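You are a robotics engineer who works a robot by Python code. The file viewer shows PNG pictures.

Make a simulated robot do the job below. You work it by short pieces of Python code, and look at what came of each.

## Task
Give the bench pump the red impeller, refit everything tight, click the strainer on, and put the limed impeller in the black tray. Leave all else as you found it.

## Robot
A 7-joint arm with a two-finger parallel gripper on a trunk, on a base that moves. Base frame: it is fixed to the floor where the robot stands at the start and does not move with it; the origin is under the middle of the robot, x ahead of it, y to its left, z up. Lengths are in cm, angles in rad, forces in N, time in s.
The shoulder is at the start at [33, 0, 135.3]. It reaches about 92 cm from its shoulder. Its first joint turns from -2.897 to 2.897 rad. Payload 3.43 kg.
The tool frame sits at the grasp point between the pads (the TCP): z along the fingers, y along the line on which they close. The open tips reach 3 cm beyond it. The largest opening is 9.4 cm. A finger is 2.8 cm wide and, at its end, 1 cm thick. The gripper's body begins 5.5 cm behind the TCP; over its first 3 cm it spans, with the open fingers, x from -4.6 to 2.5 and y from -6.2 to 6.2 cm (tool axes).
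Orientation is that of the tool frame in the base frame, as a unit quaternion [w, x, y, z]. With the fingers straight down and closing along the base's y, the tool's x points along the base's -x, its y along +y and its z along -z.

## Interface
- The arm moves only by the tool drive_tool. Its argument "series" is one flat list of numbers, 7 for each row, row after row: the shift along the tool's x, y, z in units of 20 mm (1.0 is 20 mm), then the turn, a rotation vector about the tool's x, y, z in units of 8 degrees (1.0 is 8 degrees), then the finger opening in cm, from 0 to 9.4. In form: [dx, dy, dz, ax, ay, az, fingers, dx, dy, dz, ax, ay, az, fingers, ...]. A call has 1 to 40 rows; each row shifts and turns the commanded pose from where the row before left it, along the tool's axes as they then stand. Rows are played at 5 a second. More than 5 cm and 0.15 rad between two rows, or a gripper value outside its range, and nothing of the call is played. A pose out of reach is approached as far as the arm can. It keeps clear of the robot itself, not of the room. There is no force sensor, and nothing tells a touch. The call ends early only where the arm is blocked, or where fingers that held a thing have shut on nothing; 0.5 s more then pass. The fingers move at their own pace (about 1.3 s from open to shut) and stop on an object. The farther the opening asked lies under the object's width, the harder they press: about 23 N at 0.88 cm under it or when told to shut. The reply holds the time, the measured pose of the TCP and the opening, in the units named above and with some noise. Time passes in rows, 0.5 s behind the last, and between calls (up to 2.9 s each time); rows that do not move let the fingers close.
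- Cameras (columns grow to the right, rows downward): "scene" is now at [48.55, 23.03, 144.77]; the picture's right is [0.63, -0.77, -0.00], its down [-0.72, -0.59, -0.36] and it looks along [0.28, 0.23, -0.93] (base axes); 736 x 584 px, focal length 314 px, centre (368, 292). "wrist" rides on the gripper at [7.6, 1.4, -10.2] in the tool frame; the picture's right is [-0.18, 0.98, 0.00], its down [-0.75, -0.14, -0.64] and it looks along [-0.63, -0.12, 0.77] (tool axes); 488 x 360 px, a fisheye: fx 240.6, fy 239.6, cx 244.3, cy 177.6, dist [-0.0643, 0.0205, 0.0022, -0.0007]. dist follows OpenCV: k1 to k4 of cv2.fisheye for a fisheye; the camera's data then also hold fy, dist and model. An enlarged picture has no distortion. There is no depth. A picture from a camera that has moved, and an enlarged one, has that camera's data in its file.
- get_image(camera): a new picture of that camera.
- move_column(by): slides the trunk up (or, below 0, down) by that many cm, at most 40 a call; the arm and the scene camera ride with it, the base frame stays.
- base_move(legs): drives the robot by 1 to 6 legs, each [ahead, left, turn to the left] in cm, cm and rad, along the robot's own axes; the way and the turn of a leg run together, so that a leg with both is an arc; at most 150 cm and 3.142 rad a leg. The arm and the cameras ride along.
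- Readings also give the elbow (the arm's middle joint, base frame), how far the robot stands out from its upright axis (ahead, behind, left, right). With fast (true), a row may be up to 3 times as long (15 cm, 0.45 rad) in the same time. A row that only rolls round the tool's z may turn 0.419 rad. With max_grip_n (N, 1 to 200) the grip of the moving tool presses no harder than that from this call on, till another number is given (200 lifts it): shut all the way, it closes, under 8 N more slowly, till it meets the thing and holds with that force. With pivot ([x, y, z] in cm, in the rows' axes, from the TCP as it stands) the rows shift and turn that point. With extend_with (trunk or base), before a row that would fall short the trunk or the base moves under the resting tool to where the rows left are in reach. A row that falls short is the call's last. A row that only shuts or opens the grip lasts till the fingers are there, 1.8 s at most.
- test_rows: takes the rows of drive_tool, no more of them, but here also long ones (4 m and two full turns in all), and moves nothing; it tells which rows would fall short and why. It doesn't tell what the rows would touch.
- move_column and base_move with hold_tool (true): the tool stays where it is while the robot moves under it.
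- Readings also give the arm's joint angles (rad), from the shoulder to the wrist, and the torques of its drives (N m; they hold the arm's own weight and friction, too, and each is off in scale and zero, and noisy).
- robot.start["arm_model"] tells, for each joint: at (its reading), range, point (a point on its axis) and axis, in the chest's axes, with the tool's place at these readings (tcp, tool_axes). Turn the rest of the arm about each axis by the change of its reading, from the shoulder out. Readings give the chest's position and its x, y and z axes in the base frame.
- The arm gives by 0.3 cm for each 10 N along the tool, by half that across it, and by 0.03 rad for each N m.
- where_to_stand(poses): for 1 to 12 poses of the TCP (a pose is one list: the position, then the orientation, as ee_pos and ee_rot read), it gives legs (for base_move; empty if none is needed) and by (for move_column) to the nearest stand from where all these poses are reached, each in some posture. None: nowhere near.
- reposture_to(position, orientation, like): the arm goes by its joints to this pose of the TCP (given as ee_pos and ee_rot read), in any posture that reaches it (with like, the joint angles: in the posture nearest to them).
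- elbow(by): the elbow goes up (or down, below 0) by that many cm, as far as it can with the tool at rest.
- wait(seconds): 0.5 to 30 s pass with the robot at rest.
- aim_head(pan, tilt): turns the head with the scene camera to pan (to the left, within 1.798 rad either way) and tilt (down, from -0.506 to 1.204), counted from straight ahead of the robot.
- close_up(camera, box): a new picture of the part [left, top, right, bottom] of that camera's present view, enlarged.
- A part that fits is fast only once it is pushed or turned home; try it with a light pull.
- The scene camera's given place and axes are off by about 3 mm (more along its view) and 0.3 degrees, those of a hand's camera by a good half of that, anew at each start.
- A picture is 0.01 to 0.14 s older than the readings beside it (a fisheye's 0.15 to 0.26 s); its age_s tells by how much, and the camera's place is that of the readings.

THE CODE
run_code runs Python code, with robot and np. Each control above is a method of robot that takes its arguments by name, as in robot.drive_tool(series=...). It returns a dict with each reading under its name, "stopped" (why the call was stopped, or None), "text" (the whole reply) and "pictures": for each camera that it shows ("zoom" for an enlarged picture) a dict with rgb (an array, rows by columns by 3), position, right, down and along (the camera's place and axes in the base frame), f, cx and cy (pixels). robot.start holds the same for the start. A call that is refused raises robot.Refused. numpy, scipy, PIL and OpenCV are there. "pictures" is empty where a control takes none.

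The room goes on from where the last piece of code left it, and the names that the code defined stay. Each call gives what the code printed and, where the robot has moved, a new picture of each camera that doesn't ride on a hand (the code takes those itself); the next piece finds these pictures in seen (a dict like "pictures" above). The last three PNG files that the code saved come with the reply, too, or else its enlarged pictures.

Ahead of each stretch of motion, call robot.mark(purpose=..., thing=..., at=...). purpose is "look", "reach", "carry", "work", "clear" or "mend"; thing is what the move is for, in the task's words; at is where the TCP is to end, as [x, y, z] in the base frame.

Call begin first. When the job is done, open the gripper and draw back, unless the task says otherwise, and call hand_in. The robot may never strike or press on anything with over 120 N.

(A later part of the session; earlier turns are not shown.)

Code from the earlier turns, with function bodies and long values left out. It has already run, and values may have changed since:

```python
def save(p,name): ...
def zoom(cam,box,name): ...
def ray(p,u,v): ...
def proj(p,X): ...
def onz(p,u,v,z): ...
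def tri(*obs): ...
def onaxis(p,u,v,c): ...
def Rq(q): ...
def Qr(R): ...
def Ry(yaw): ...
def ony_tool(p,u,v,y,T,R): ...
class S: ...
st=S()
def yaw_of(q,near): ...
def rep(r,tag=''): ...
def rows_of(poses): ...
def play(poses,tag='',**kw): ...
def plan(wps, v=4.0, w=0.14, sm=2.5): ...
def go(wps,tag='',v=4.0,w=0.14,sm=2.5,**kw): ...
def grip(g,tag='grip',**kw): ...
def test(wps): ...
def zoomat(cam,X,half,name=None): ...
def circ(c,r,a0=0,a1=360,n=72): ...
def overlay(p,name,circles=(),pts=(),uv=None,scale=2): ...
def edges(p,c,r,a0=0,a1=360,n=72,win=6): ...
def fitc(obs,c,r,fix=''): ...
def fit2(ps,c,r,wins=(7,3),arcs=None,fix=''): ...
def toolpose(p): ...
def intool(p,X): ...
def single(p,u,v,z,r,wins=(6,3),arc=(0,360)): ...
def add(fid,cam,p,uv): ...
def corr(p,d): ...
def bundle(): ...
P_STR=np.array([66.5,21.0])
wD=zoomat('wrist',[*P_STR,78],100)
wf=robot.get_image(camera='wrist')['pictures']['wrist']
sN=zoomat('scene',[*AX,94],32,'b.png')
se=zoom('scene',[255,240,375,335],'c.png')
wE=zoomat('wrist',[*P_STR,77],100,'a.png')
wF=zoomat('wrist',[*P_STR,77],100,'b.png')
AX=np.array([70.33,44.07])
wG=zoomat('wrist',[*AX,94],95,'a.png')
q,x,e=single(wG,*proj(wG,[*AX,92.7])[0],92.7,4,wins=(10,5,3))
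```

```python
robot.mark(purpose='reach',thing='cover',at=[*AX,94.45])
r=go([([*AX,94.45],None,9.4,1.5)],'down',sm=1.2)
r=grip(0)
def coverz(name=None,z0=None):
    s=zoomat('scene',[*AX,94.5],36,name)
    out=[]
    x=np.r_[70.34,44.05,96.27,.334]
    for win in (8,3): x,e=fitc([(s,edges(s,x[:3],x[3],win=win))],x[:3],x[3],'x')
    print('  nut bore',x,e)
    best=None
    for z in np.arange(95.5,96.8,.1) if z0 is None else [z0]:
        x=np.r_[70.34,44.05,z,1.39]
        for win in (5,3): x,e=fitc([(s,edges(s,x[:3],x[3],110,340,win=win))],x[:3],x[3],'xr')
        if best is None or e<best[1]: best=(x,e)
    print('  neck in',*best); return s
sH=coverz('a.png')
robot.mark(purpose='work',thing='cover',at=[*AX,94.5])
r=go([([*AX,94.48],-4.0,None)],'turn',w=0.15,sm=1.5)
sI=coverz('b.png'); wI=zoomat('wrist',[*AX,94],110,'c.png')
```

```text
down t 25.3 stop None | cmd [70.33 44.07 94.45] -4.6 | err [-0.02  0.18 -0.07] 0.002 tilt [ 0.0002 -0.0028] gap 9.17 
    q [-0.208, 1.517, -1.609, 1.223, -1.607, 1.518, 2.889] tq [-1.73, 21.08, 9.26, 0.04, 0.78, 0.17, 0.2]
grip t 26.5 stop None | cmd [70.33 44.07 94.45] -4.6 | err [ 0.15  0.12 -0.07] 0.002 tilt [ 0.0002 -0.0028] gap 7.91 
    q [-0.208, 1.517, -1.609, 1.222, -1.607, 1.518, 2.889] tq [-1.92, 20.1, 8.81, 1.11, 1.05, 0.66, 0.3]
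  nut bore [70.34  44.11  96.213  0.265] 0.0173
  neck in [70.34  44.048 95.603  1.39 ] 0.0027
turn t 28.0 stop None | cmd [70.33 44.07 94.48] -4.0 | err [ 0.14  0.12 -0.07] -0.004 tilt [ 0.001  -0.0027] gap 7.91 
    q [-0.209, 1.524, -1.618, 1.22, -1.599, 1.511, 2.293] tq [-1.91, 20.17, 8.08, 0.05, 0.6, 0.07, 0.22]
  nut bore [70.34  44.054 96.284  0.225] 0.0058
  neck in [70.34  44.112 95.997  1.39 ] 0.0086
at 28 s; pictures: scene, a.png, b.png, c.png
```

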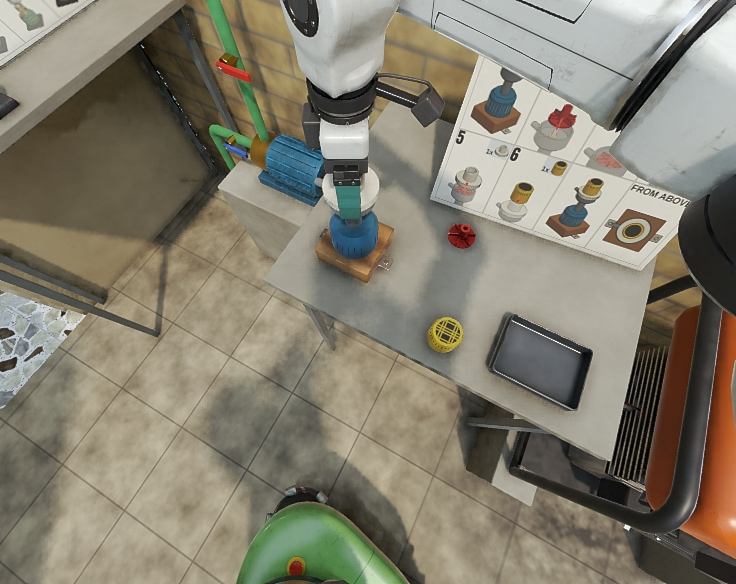

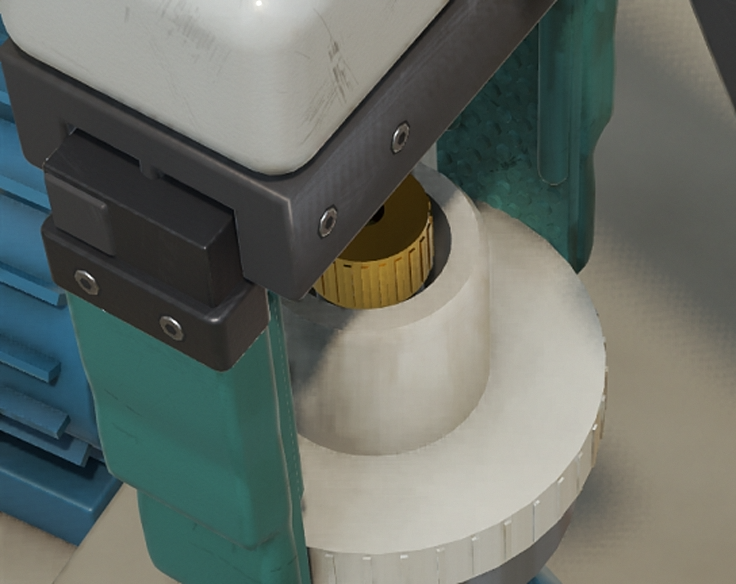

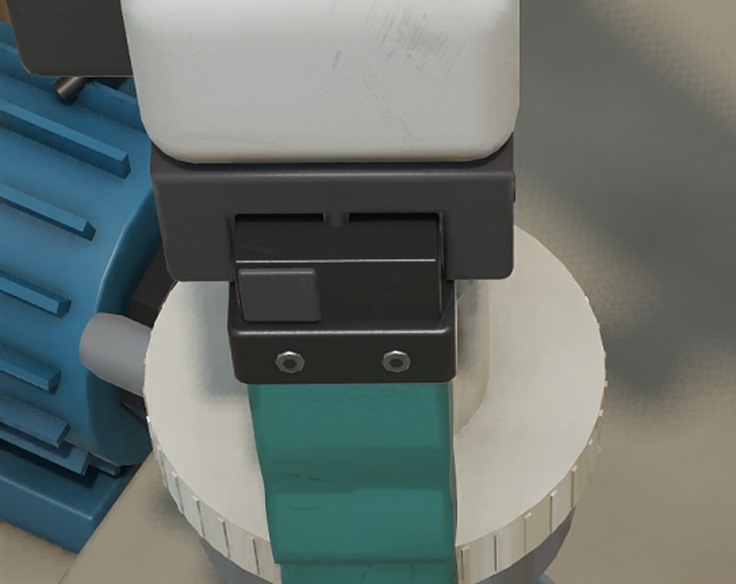

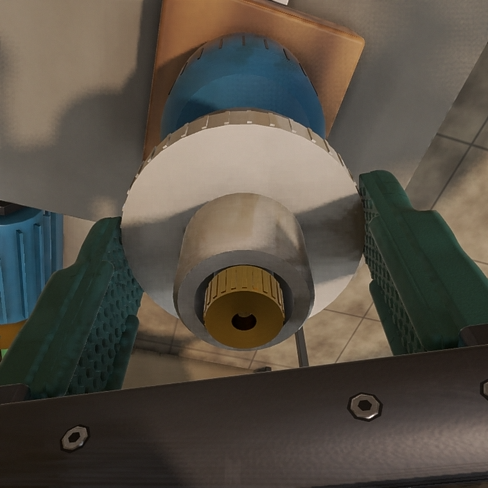

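```python
def ctop(s,z0=92.7,arc=(90,360)):
    x=np.r_[70.34,44.045,z0,3.99]
    for win in (8,3): x,e=fitc([(s,edges(s,x[:3],x[3],*arc,n=120,win=win))],x[:3],x[3],'xr')
    return x,e
print(ctop(sH),ctop(sI))
r=go([([*AX,94.6],-2.37,None)],'turn',w=0.3,sm=1.5) if False else None
def turn(yaw,z,tag='turn',w=0.145,sm=1.5): return go([([st.p[0],st.p[1],z],yaw,None)],tag,w=w,sm=sm)
try:
    print(robot.test_rows(series=rows_of(plan([([*AX,94.6],-2.37,None)],w=0.3,sm=1.5)))['text'])
    r=turn(-2.37,94.6,w=0.3)
except robot.Refused as ex:
    print('refused',ex); r=turn(-2.37,94.6)
sJ=coverz('a.png'); print(ctop(sJ,92.8)); wJ=zoomat('wrist',[*AX,94.1],110,'b.png')
```

```text
(array([70.34 , 44.041, 92.714,  3.99 ]), 0.0073) (array([70.34 , 44.034, 92.746,  3.99 ]), 0.0041)
every row is in reach
turn t 29.7 stop None | cmd [70.33 44.07 94.6 ] -2.37 | err [ 0.    0.13 -0.14] 0.004 tilt [0.0037 0.0015] gap 7.91 
    q [-0.206, 1.532, -1.623, 1.227, -1.592, 1.508, 0.66] tq [-1.64, 19.91, 8.68, 0.96, 1.01, 0.51, 0.19]
  nut bore [70.34  44.132 96.176  0.383] 0.012
  neck in [70.34  44.059 95.695  1.39 ] 0.0023
(array([70.34 , 44.052, 92.805,  3.99 ]), 0.0036)
at 30 s; pictures: scene, a.png, b.png
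```

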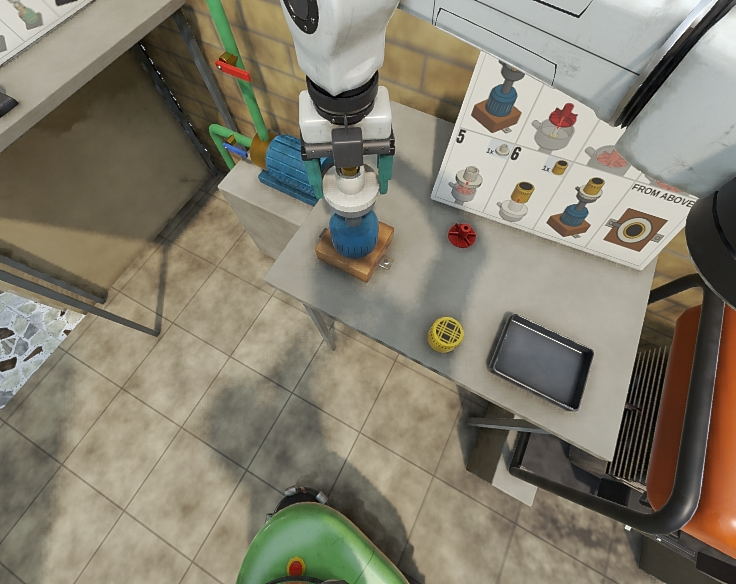

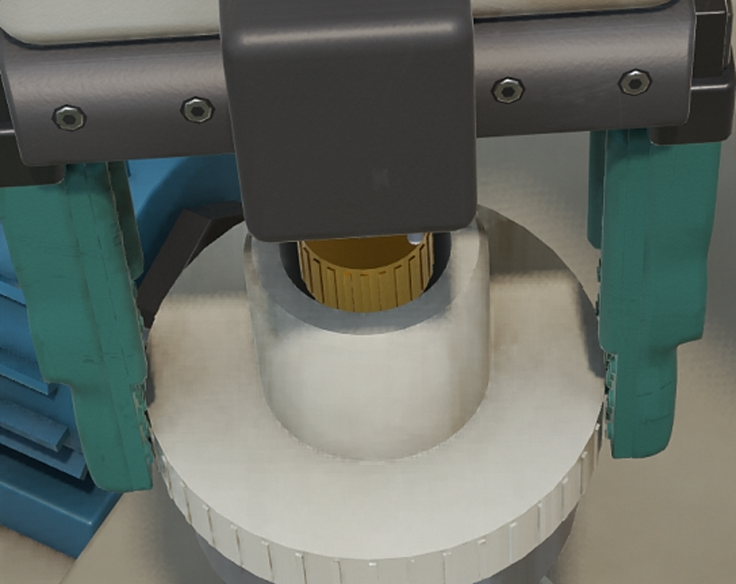

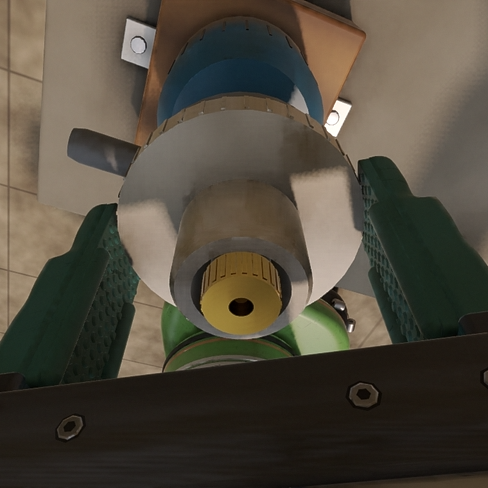

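```python
robot.mark(purpose='work',thing='cover',at=[*AX,94.95])
r=turn(1.15,94.95,w=0.36)
sK=zoomat('scene',[*AX,93.5],40,'a.png'); print(ctop(sK,93.05)); wK=zoomat('wrist',[*AX,94.4],110,'b.png')
def rel(wp,zc):
    T=toolpose(wp)[0]
    out=[]
    for z,rr,arc in((96.27,1.05,(0,360)),(zc+2.9,1.395,(0,360))):
        x=np.r_[T[0],T[1],z,rr]
        for win in (10,5,3): x,e=fitc([(wp,edges(wp,x[:3],x[3],*arc,win=win))],x[:3],x[3],'r')
        out.append((intool(wp,x[:3]),e))
    return out
print(rel(wI,92.73));print(rel(wJ,92.8));print(rel(wK,93.0))
```

```text
turn t 32.4 stop None | cmd [70.33 44.07 94.95] 1.15 | err [ 0.11  0.17 -0.29] 0.003 tilt [0.0006 0.0028] gap 7.91 
    q [-0.206, 1.552, -1.648, 1.229, -1.564, 1.489, -2.861] tq [-0.41, 22.41, 9.44, 0.62, 1.04, 1.2, 0.2]
(array([70.34 , 44.069, 92.967,  3.99 ]), 0.0053)
[(array([ 3.500e-02, -1.000e-03, -1.953e+00]), 0.0011), (array([ 0.021, -0.007, -1.272]), 0.0096)]
[(array([ 0.279,  0.041, -2.102]), 0.0084), (array([ 0.024, -0.006, -1.29 ]), 0.0049)]
[(array([ 0.052, -0.003, -1.735]), 0.0083), (array([ 0.036, -0.006, -1.31 ]), 0.0007)]
at 32 s; pictures: scene, a.png, b.png
```

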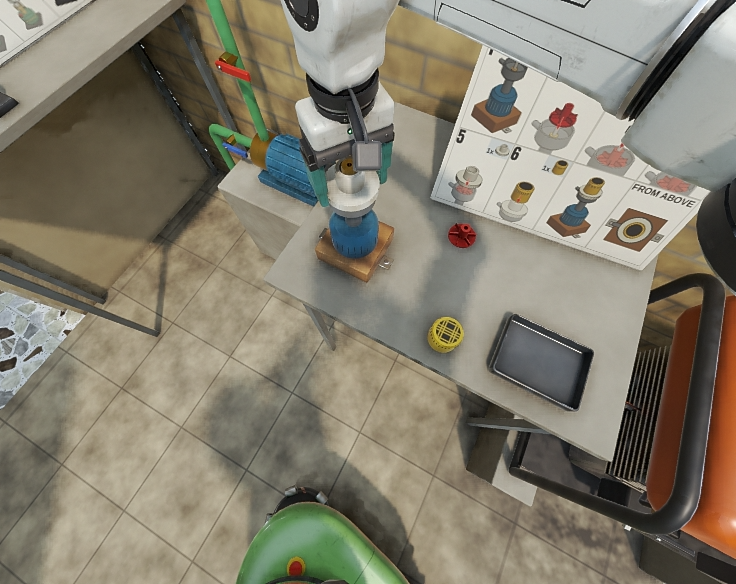

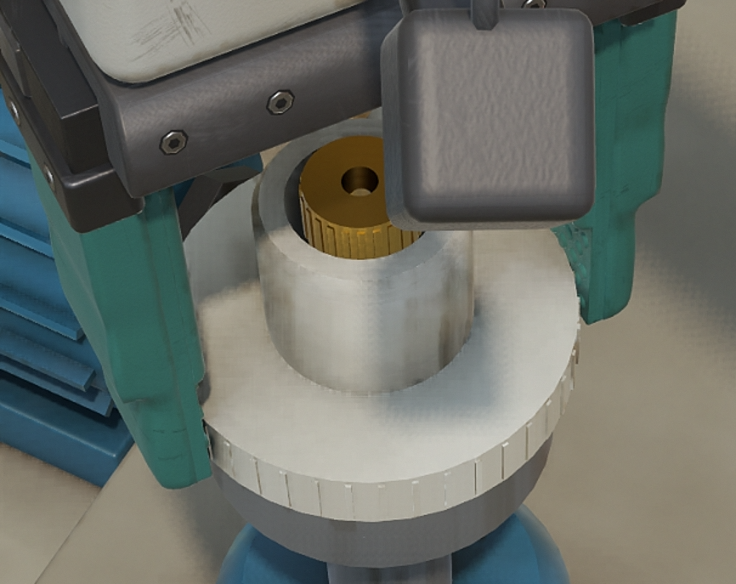

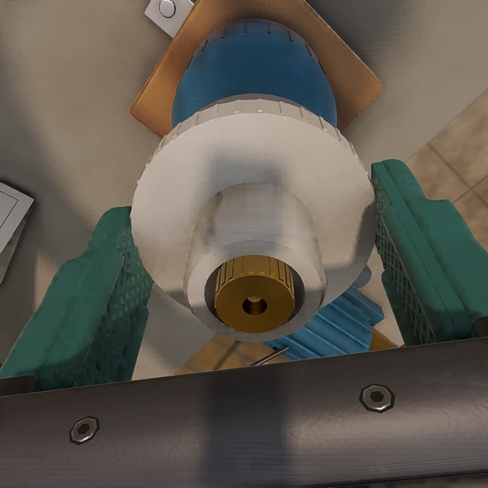

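```python
def regrip(yaw,z,gopen,tag='rewind',lead=2):
    p=np.r_[st.p[:2],z]
    poses=[(st.p+(p-st.p)*(i+1)/lead,st.yaw,gopen) for i in range(lead)]
    sv=(st.p.copy(),st.g); st.p=p; st.g=gopen
    poses+=plan([(p,yaw,gopen)],w=0.41,sm=1.5); st.p,st.g=sv
    return play(poses,tag)
robot.mark(purpose='work',thing='cover',at=[*AX,95.0])
r=regrip(-4.6,94.72,9.4,lead=4)
wL=zoomat('wrist',[*AX,94.4],110); print(rel(wL,92.97))
r=grip(0)
r=turn(-2.37,95.0,w=0.36)
sM=zoomat('scene',[*AX,93.5],40,'a.png'); print(ctop(sM,93.15),'thread',92.7+0.3*(5.75+2.23)/6.283)
```

```text
rewind t 37.3 stop None | cmd [70.33 44.07 94.72] -4.6 | err [-0.03  0.05 -0.14] -0.002 tilt [0.0012 0.0043] gap 9.41 
    q [-0.204, 1.513, -1.6, 1.23, -1.616, 1.518, 2.897] tq [-1.99, 21.41, 9.65, 0.35, 0.92, 0.29, 0.19]
[(array([ 0.   , -0.042, -1.869]), 0.0077), (array([-0.024, -0.044, -1.436]), 0.0059)]
grip t 39.2 stop None | cmd [70.33 44.07 94.72] -4.6 | err [ 0.01  0.08 -0.2 ] -0.002 tilt [0.0013 0.0015] gap 7.88 
    q [-0.204, 1.513, -1.602, 1.227, -1.616, 1.518, 2.894] tq [-1.04, 24.07, 11.4, 0.47, 0.94, 0.18, 0.29]
turn t 41.2 stop None | cmd [70.33 44.07 95.  ] -2.37 | err [ 0.1   0.05 -0.33] -0.001 tilt [-0.0019 -0.0008] gap 7.88 
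    q [-0.208, 1.531, -1.614, 1.222, -1.59, 1.517, 0.66] tq [-1.75, 25.9, 13.23, -0.32, 1.22, 0.31, 0.17]
(array([70.34 , 44.049, 93.106,  3.99 ]), 0.0051) thread 93.08102817125577
at 41 s; pictures: scene, a.png
```

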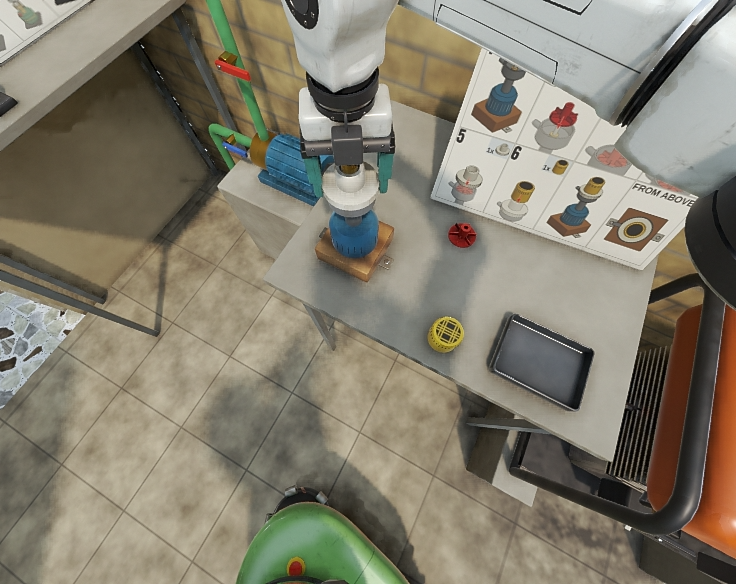

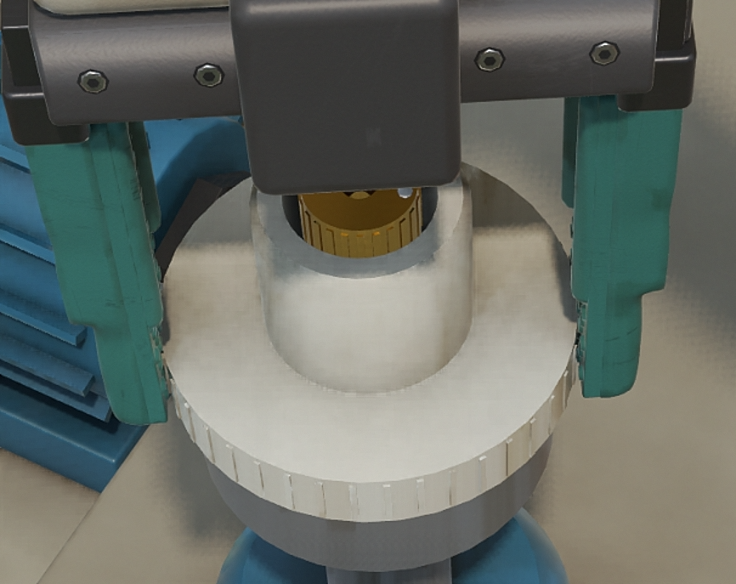

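```python
r=turn(-0.4,95.1,w=0.36)
sM=zoomat('scene',[*AX,93.5],40,'a.png'); print(ctop(sM,93.25),'thread',92.7+0.3*(5.75+4.2)/6.283)
```

```text
turn t 42.9 stop None | cmd [70.33 44.07 95.1 ] -0.4 | err [-0.09  0.22 -0.38] -0.001 tilt [-0.0004 -0.002 ] gap 7.88 
    q [-0.208, 1.545, -1.634, 1.225, -1.574, 1.504, -1.306] tq [-1.29, 25.18, 12.31, 0.42, 1.41, 0.65, 0.19]
(array([70.34 , 44.064, 93.171,  3.99 ]), 0.0069) thread 93.17509151679134
at 43 s; pictures: scene, a.png
```

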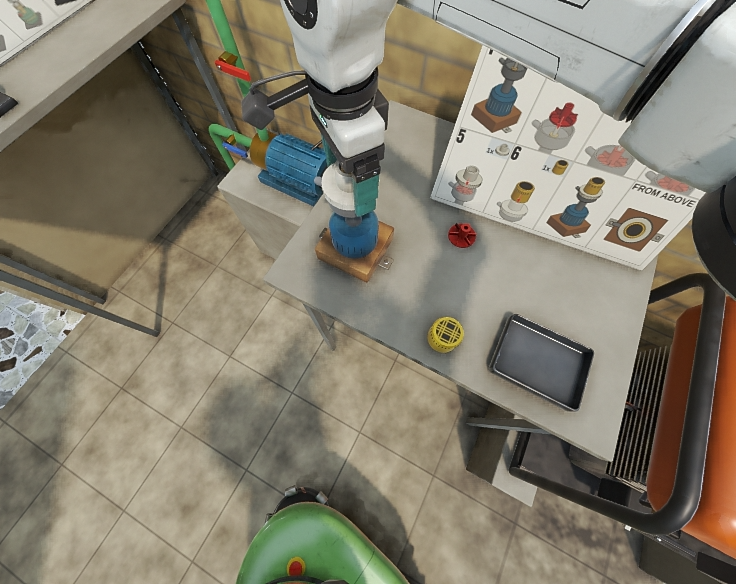

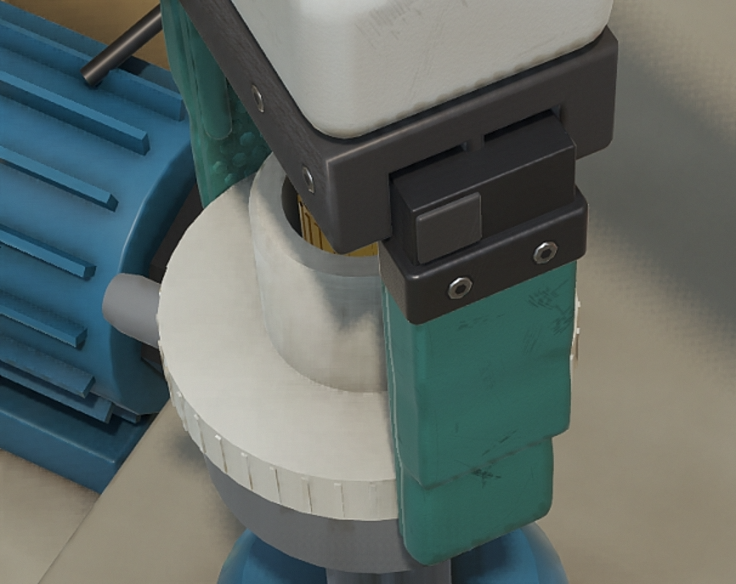

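```python
r=turn(1.2,95.17,w=0.36)
sM=zoomat('scene',[*AX,93.5],40,'a.png'); print(ctop(sM,93.33),'thread',92.7+0.3*(5.75+5.8)/6.283)
```

```text
turn t 44.5 stop None | cmd [70.33 44.07 95.17] 1.2 | err [ 0.02  0.06 -0.34] -0.002 tilt [ 0.0011 -0.0017] gap 7.88 
    q [-0.208, 1.553, -1.642, 1.229, -1.566, 1.497, -2.906] tq [-1.32, 25.81, 12.79, 0.63, 1.53, 0.75, 0.21]
(array([70.34 , 44.047, 93.262,  3.99 ]), 0.0058) thread 93.25148814260704
at 44 s; pictures: scene, a.png
```

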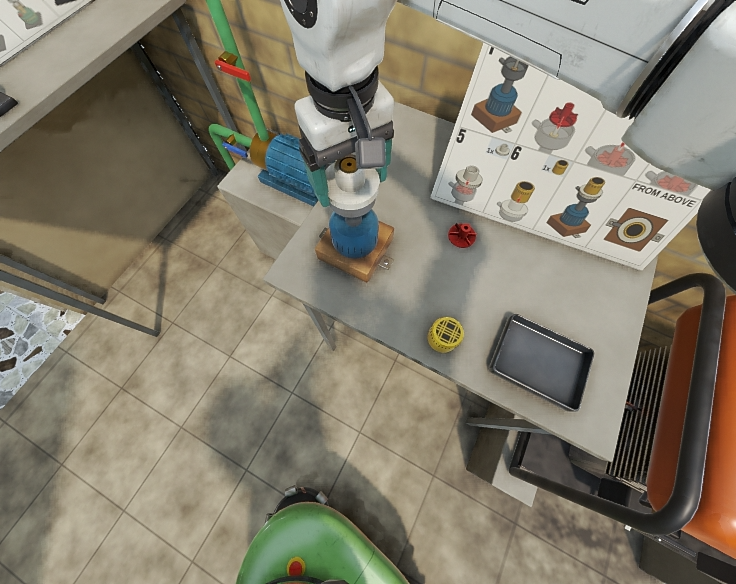

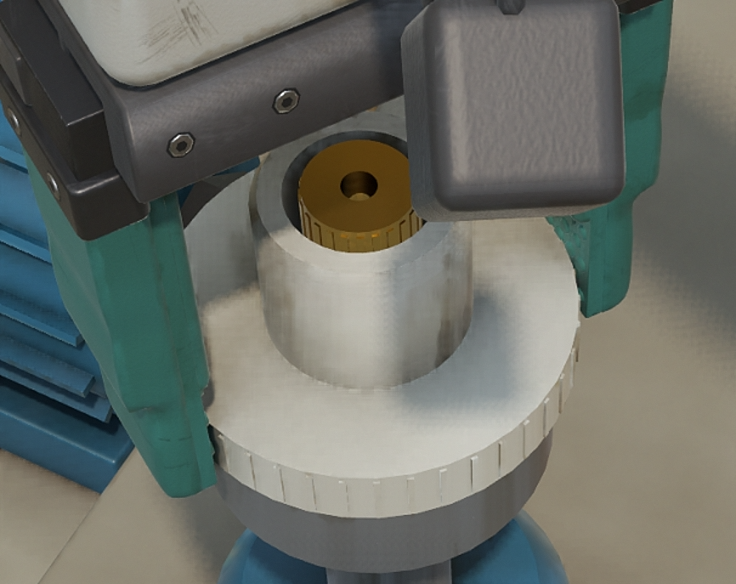

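```python
robot.mark(purpose='work',thing='cover',at=[*AX,95.6])
r=regrip(-4.6,95.33,9.4,lead=4)
r=grip(0)
r=turn(-2.37,95.6,w=0.36)
sM=zoomat('scene',[*AX,93.5],40,'a.png'); print(ctop(sM,93.45),'thread',92.7+0.3*(11.55+2.23)/6.283)
wM=zoomat('wrist',[*AX,95],110,'b.png'); print(rel(wM,93.45))
```

```text
rewind t 49.3 stop None | cmd [70.33 44.07 95.33] -4.6 | err [ 0.05  0.07 -0.09] -0.005 tilt [0. 0.] gap 9.39 
    q [-0.204, 1.532, -1.604, 1.229, -1.595, 1.527, 2.897] tq [-1.77, 20.76, 9.5, 0.04, 0.92, 0.22, 0.18]
grip t 50.8 stop None | cmd [70.33 44.07 95.33] -4.6 | err [ 0.04  0.04 -0.12] -0.002 tilt [ 0.0002 -0.0028] gap 7.87 
    q [-0.204, 1.532, -1.604, 1.229, -1.595, 1.527, 2.896] tq [-1.43, 22.48, 10.28, 0.37, 0.72, 0.07, 0.29]
turn t 52.9 stop None | cmd [70.33 44.07 95.6 ] -2.37 | err [-0.03  0.04  0.05] -0.0 tilt [-0.0026  0.0011] gap 7.87 
    q [-0.206, 1.55, -1.623, 1.225, -1.567, 1.513, 0.656] tq [-1.78, 21.28, 9.74, 0.48, 0.9, 0.33, 0.26]
(array([70.34 , 44.007, 93.4  ,  3.99 ]), 0.007) thread 93.35796593983765
[(array([ 0.076, -0.002, -1.   ]), 0.0035), (array([-0.077, -0.008, -0.987]), 0.0011)]
at 53 s; pictures: scene, a.png, b.png
```

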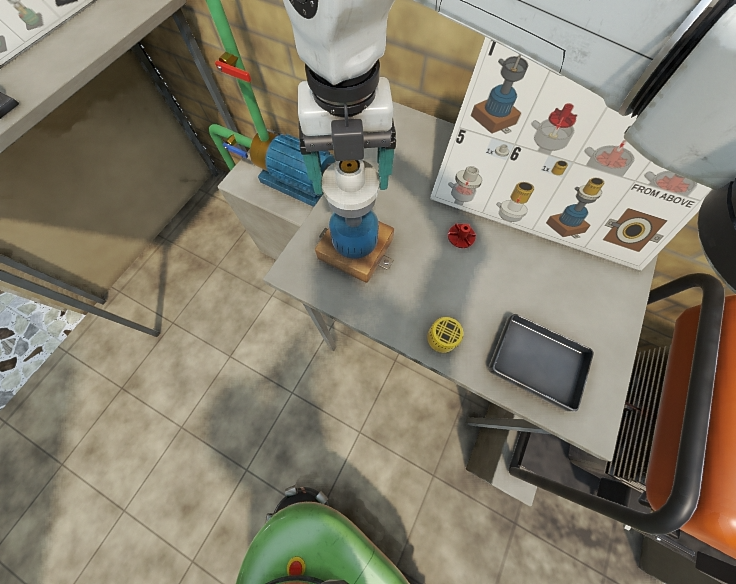

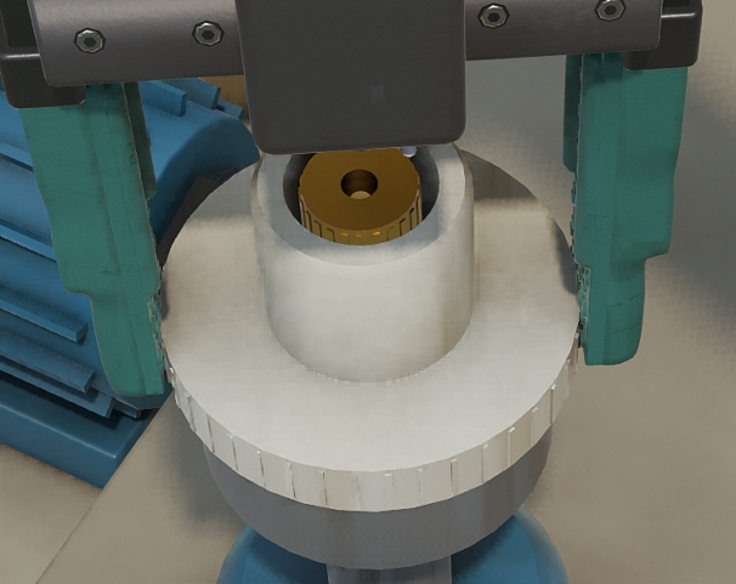

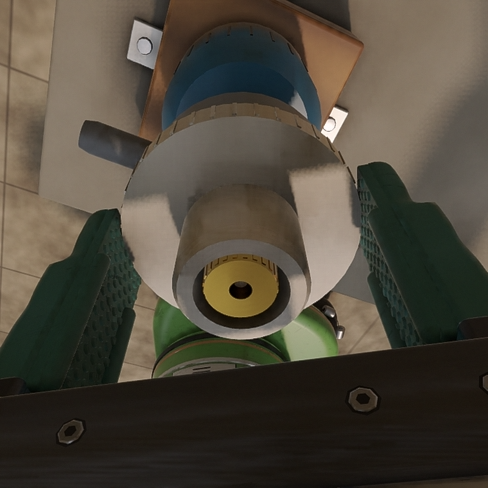

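```python
P_COV=np.array([79.5,21.5])
robot.mark(purpose='carry',thing='cover',at=[*P_COV,77.5])
r=go([([70.36,44.11,96.5],None,None,0.5),([70.38,44.12,101.3],None,None,1.6)],'lift',sm=1.5)
sO=zoomat('scene',[*AX,95],52,'a.png'); wO=zoomat('wrist',[*AX,100.5],110,'b.png')
def wfit(wp,zt,rr,arc=(0,360),wins=(10,5,3),xy=(0,0),fix='r'):
    T,Rm=toolpose(wp); x=np.r_[T+Rm.apply([xy[0],xy[1],zt]),rr]
    for win in wins: x,e=fitc([(wp,edges(wp,x[:3],x[3],*arc,win=win))],x[:3],x[3],fix)
    return intool(wp,x[:3]),x,e
print(wfit(wO,-1,1.395))
```

```text
lift t 55.1 stop None | cmd [ 70.38  44.12 101.3 ] -2.37 | err [ 0.02  0.27 -0.02] -0.003 tilt [-0.0063 -0.0004] gap 7.87 
    q [-0.208, 1.628, -1.576, 1.218, -1.51, 1.585, 0.656] tq [-1.9, 21.28, 9.48, -0.46, 0.82, 0.23, 0.27]
(array([-0.073, -0.009, -0.994]), array([ 70.29 ,  44.093, 102.33 ,   1.395]), 0.0006)
at 55 s; pictures: scene, a.png, b.png
```

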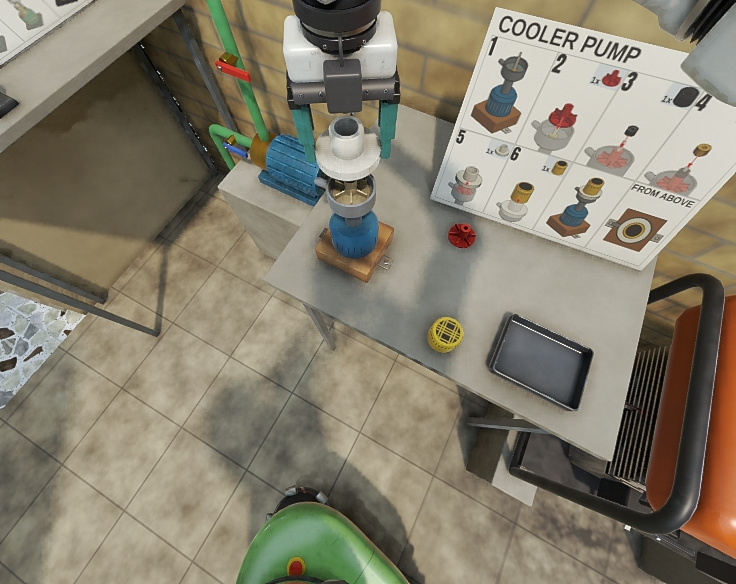

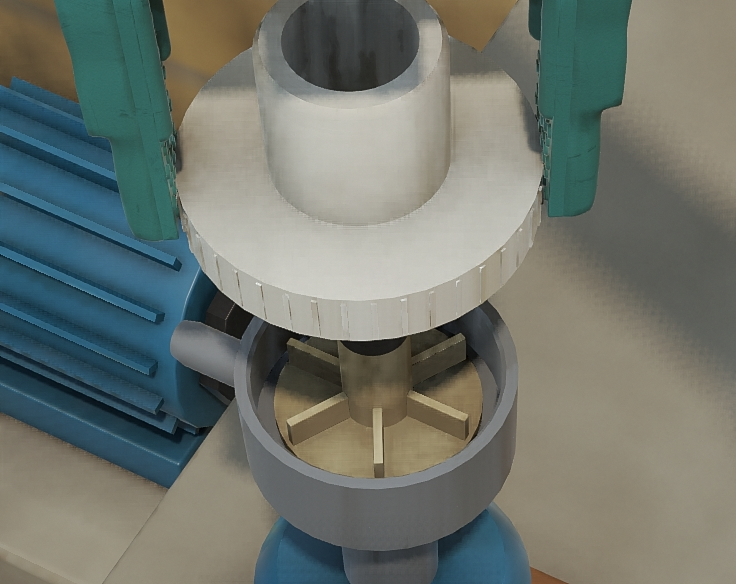

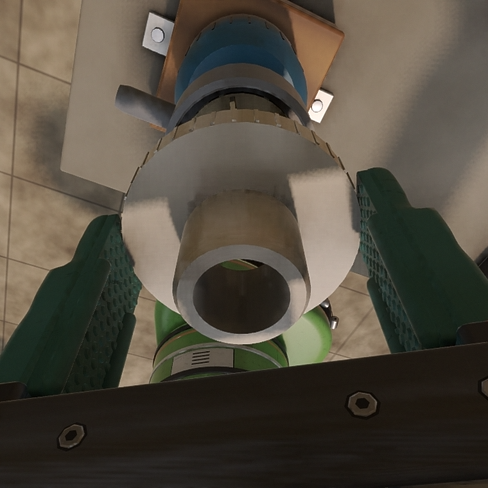

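```python
robot.mark(purpose='carry',thing='cover',at=[*P_COV,77.35])
r=go([([74.5,33,101.5],None,None),([*P_COV,90],None,None),([*P_COV,79],None,None,3.5),([*P_COV,77.35],None,None,0.7)],'carry')
wP=zoomat('wrist',[*P_COV,77],110); print(wfit(wP,-1,1.395))
robot.mark(purpose='clear',thing='cover',at=[*P_COV,84])
r=grip(9.4)
wQ=zoomat('wrist',[*P_COV,77],110,'b.png'); print(wfit(wQ,-1,1.395))
sP=zoomat('scene',[*AX,93],32,'a.png')
```

```text
carry t 58.5 stop None | cmd [79.5  21.5  77.35] -2.37 | err [-0.07  0.11 -0.01] -0.003 tilt [-0.0045  0.0004] gap 7.87 
    q [0.321, 1.292, -1.805, 1.353, -1.798, 1.292, 0.326] tq [-1.55, 18.12, 8.39, 1.77, 0.55, 0.11, 0.27]
(array([-0.089, -0.009, -0.975]), array([79.443, 21.456, 78.399,  1.395]), 0.0014)
grip t 59.6 stop None | cmd [79.5  21.5  77.35] -2.37 | err [-0.11 -0.06 -0.1 ] -0.003 tilt [-0.0045  0.0004] gap 9.4 
    q [0.321, 1.292, -1.806, 1.354, -1.801, 1.288, 0.33] tq [-1.62, 19.14, 9.66, 1.77, 0.89, 0.3, 0.19]
(array([-0.059,  0.056, -1.105]), array([79.485, 21.418, 78.341,  1.395]), 0.0017)
at 60 s; pictures: scene, b.png, a.png
```

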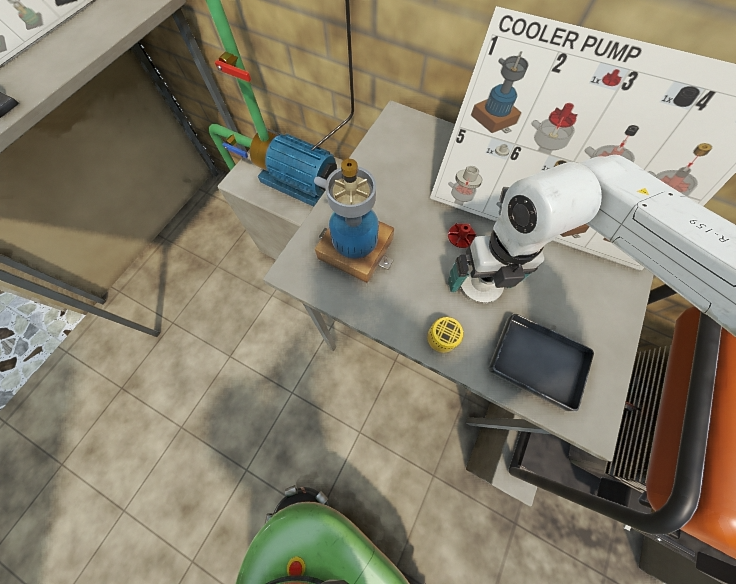

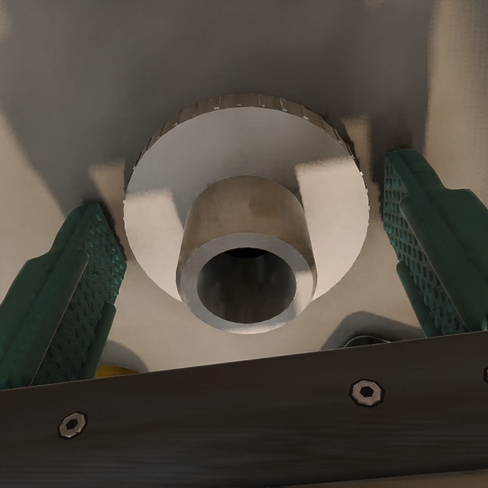

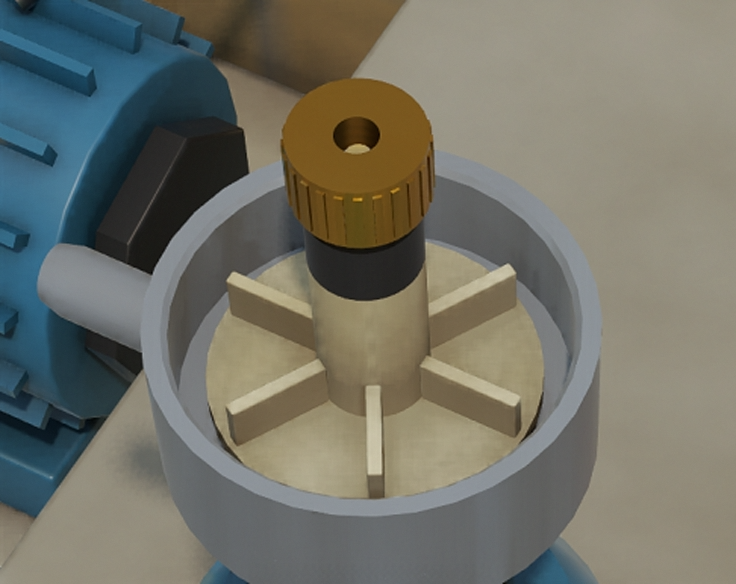

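```python
def sfit(s,z,rr,arc=(0,360),fix='x',wins=(8,3),xy=(70.34,44.05)):
    x=np.r_[xy,z,rr]
    for win in wins: x,e=fitc([(s,edges(s,x[:3],x[3],*arc,win=win))],x[:3],x[3],fix)
    return x,e
dv=np.array([-0.72,-0.694])
for nm,uv,rr in [('nut bottom',(361,248),1.1),('spacer bottom',(367,300),.9),('hub base',(375,416),.9),('rim',(374,515),3.6),('vane top',(375,386),.9)]:
    print(nm,onaxis(sP,*uv,np.array([70.34,44.05])+dv*rr))
cs=[]
for nm,z,rr,arc,fx in [('nut top',96.27,1.05,(0,360),'x'),('bore',96.27,.334,(0,360),'x'),('nut bot',94.9,1.1,(150,300),'x'),('sp bot',93.2,.9,(150,300),'x'),('rim out',92.3,3.6,(90,360),'x'),('rim in',92.3,3.3,(90,360),'x'),('disc',90.4,2.7,(90,360),'x')]:
    x,e=sfit(sP,z,rr,arc,fx,wins=(10,5,3)); print(nm,x,e); cs.append((x[:3],x[3]))
overlay(sP,'a.png',cs)
```

```text
nut bottom (array([69.51, 43.33, 95.23]), 0.01448)
spacer bottom (array([69.67, 43.44, 93.89]), 0.01495)
hub base (array([69.66, 43.45, 91.22]), 0.01582)
rim (array([67.63, 41.67, 92.34]), 0.01511)
vane top (array([69.69, 43.43, 91.94]), 0.01558)
nut top [70.34  44.054 96.275  1.05 ] 0.0028
bore [70.34  44.055 96.275  0.335] 0.0016
nut bot [70.34  44.066 94.334  0.949] 0.0151
sp bot [70.34  44.039 93.135  0.961] 0.011
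rim out [70.34  44.046 92.3    3.589] 0.0036
rim in [70.34  43.973 92.295  3.224] 0.0137
disc [70.34  43.948 90.397  2.633] 0.0166
at 60 s; pictures: a.png
```

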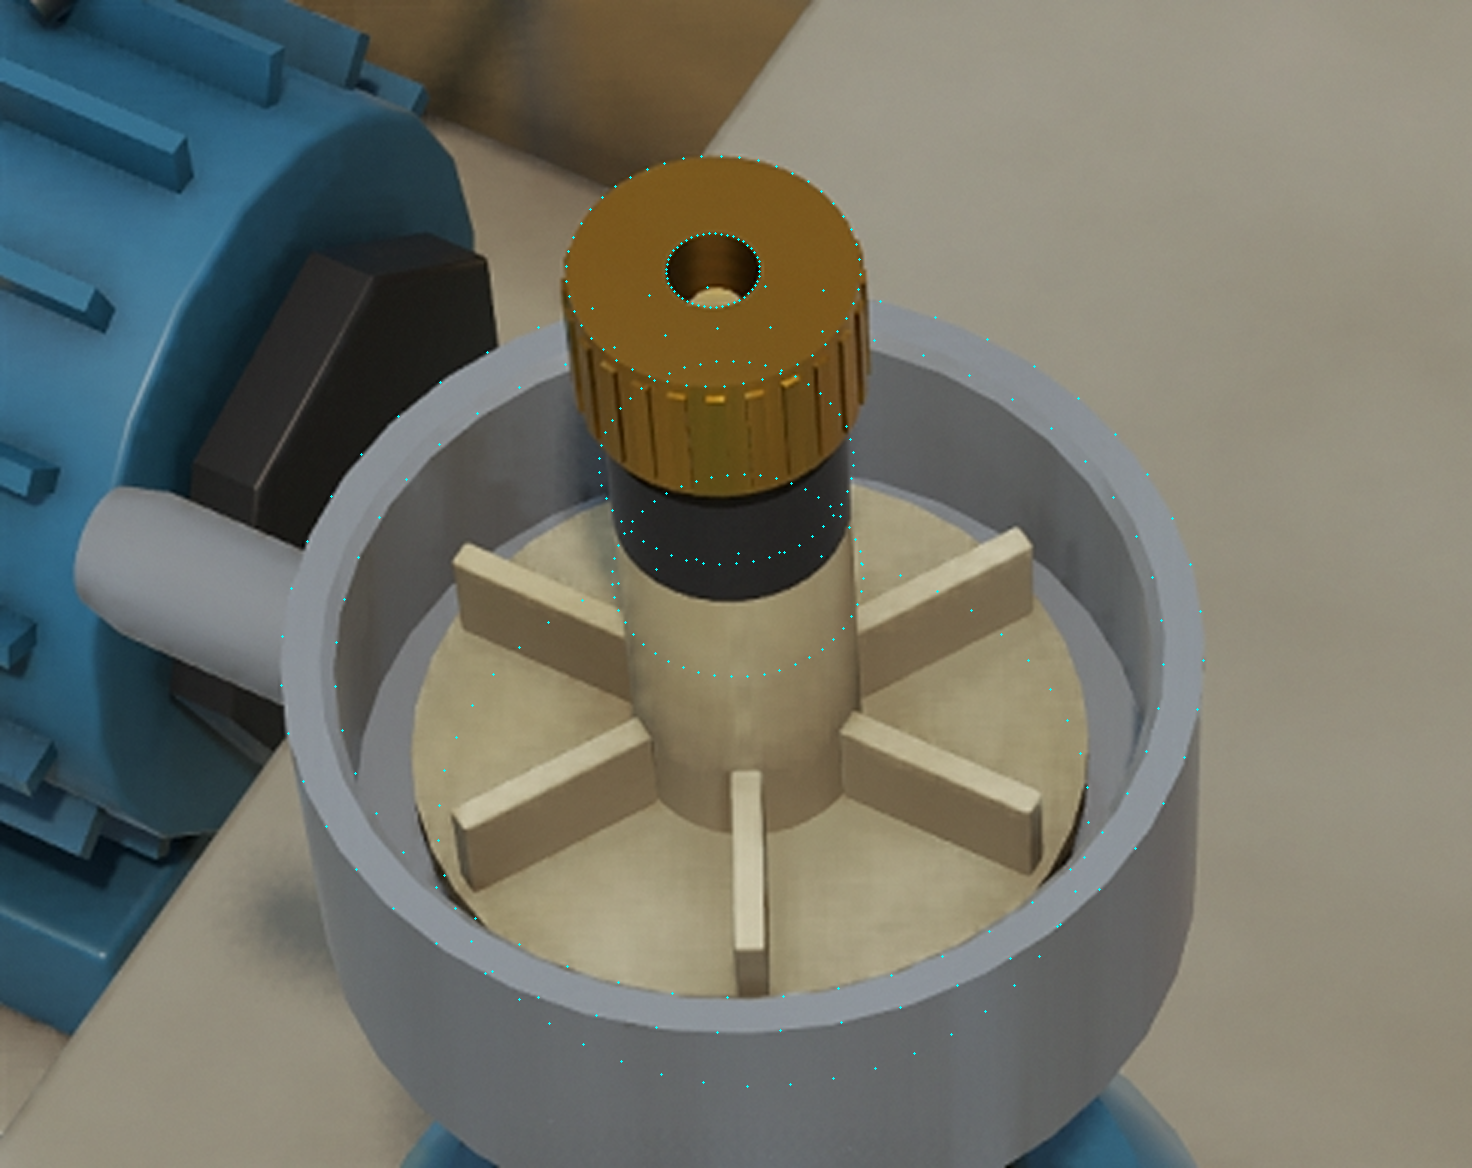

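```python
AX=np.array([70.35,44.09])
robot.mark(purpose='reach',thing='nut',at=[*AX,98.15])
r=go([([*P_COV,83],None,9.4,3.0),([76.5,29,100],-3.4,5.5),([*AX,102.5],-4.35,3.8),([*AX,98.15],-4.6,3.8,2.0)],'tonut')
wR=zoomat('wrist',[*AX,96],50,'a.png'); sR=zoomat('scene',[*AX,95],36,'b.png')
print(wfit(wR,1.7,1.05,wins=(14,6,3)),wfit(wR,1.7,.335,wins=(14,6,3)))
```

```text
tonut t 64.2 stop None | cmd [70.35 44.09 98.15] -4.6 | err [ 0.08  0.06 -0.18] 0.001 tilt [0.0013 0.0015] gap 3.88 
    q [-0.202, 1.569, -1.574, 1.236, -1.573, 1.566, 2.897] tq [-1.46, 21.42, 9.57, 0.19, 0.79, 0.18, 0.21]
(array([0.347, 0.095, 1.189]), array([70.277, 43.696, 96.801,  1.05 ]), 0.0061) (array([-0.007,  0.034,  1.665]), array([70.3  , 44.055, 96.325,  0.335]), 0.0007)
at 64 s; pictures: scene, a.png, b.png
```

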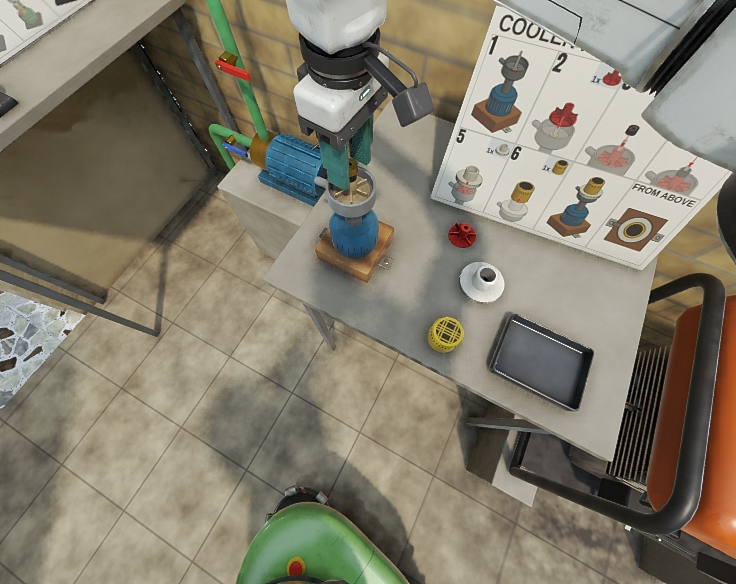

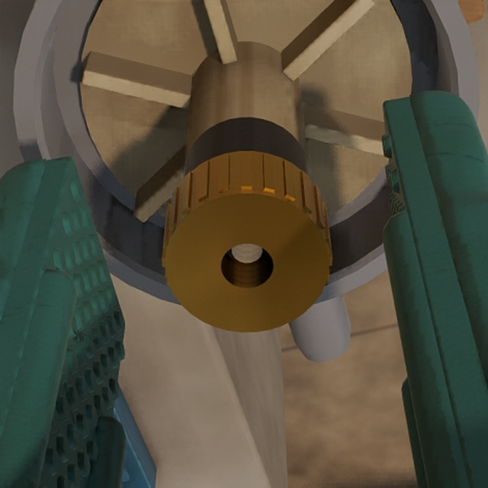

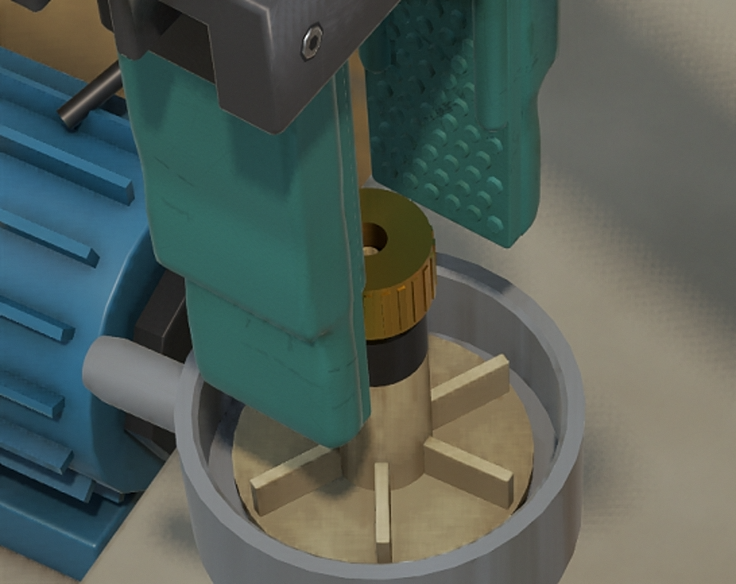

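```python
r=grip(0)
wS=zoomat('wrist',[*AX,96],50,'c.png'); print(wfit(wS,1.7,.335,wins=(14,6,3)))
robot.mark(purpose='work',thing='nut',at=[*AX,98.45])
r=turn(-2.37,98.22,w=0.3)
wT=zoomat('wrist',[*AX,96.07],50,'a.png'); sT=zoomat('scene',[*AX,95],30,'b.png')
print(wfit(wT,1.7,.335,wins=(14,6,3)),sfit(sT,96.34,.335))
```

```text
grip t 65.2 stop None | cmd [70.35 44.09 98.15] -4.6 | err [ 0.11  0.07 -0.23] 0.001 tilt [-0.0015  0.0013] gap 1.99 
    q [-0.202, 1.567, -1.574, 1.234, -1.573, 1.564, 2.896] tq [-1.88, 21.19, 9.5, 0.12, 0.86, 0.28, 0.23]
(array([-4.200e-02,  1.000e-03,  1.519e+00]), array([70.356, 44.104, 96.421,  0.335]), 0.0006)
turn t 67.4 stop None | cmd [70.35 44.09 98.22] -2.37 | err [ 0.08  0.17 -0.21] 0.008 tilt [0.0018 0.0008] gap 1.99 
    q [-0.204, 1.573, -1.574, 1.23, -1.571, 1.566, 0.658] tq [-1.44, 21.84, 9.67, 0.66, 1.14, 0.6, 0.26]
(array([-0.049, -0.003,  1.547]), array([70.325, 44.167, 96.501,  0.335]), 0.0011) (array([70.34 , 44.052, 96.313,  0.334]), 0.0015)
at 67 s; pictures: scene, c.png, a.png, b.png
```

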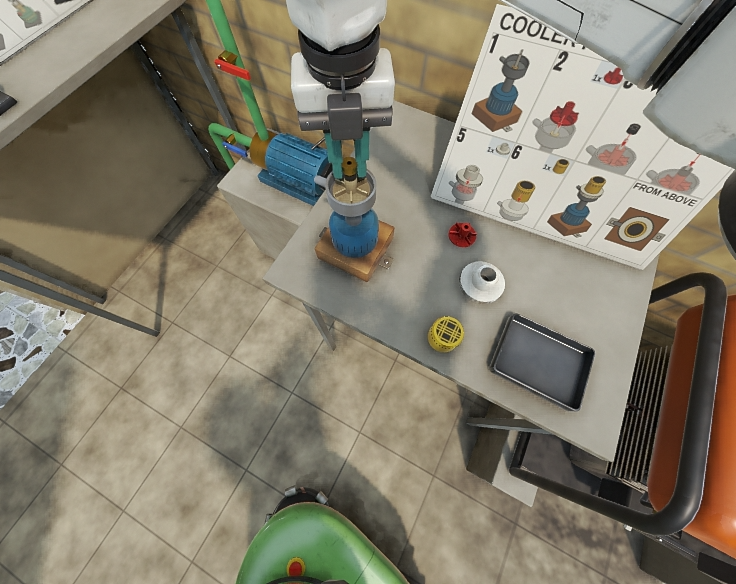

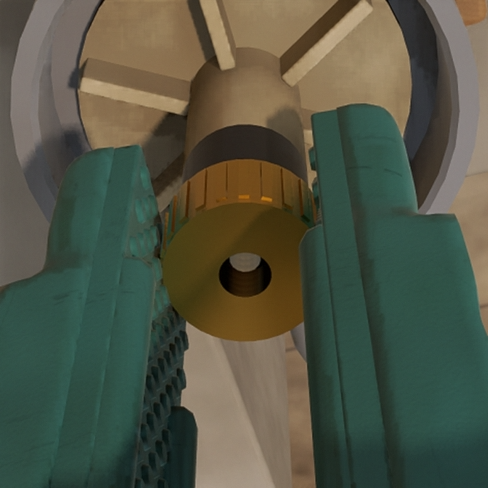

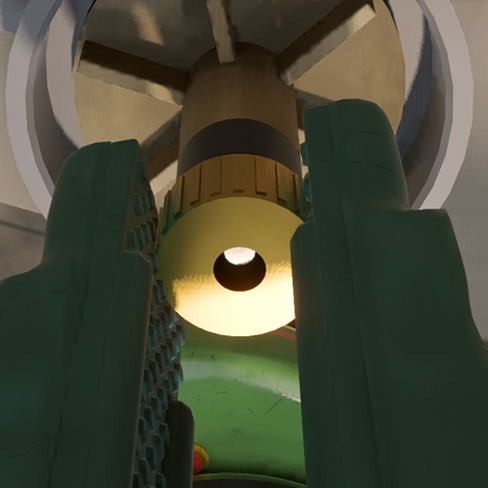

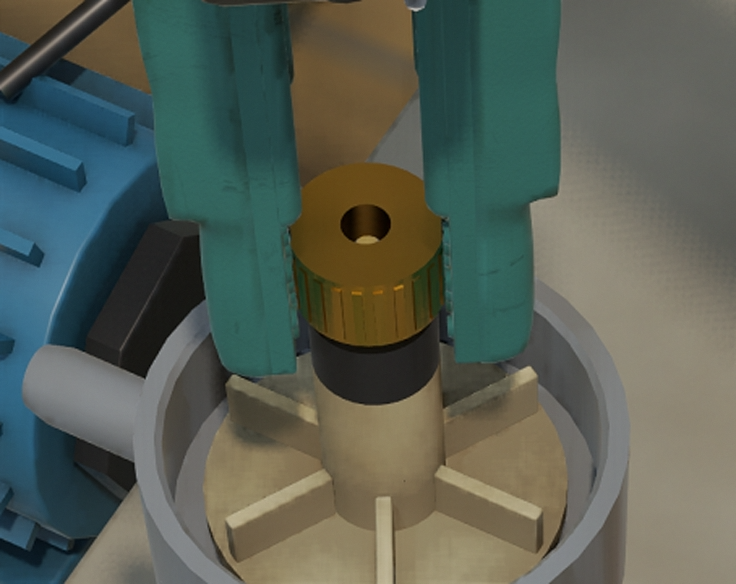

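```python
def nutz(name='b.png',z0=96.4):
    s=zoomat('scene',[*AX,95],30,name); st.s=s; return sfit(s,z0,.335,wins=(10,5,3))
r=turn(1.2,98.4,w=0.38)
print(nutz()); wT=zoomat('wrist',[*AX,96.1],50,'a.png'); print(wfit(wT,1.6,.335,wins=(14,6,3)))
```

```text
turn t 69.9 stop None | cmd [70.35 44.09 98.4 ] 1.2 | err [ 0.03 -0.03 -0.37] 0.004 tilt [0.0005 0.0028] gap 1.99 
    q [-0.201, 1.585, -1.59, 1.237, -1.552, 1.553, -2.909] tq [-1.9, 24.02, 11.85, 0.28, 1.6, 0.67, 0.21]
(array([70.34 , 44.059, 96.371,  0.331]), 0.0027)
(array([-0.032,  0.003,  1.537]), array([70.29 , 44.091, 96.521,  0.335]), 0.0003)
at 70 s; pictures: scene, b.png, a.png
```

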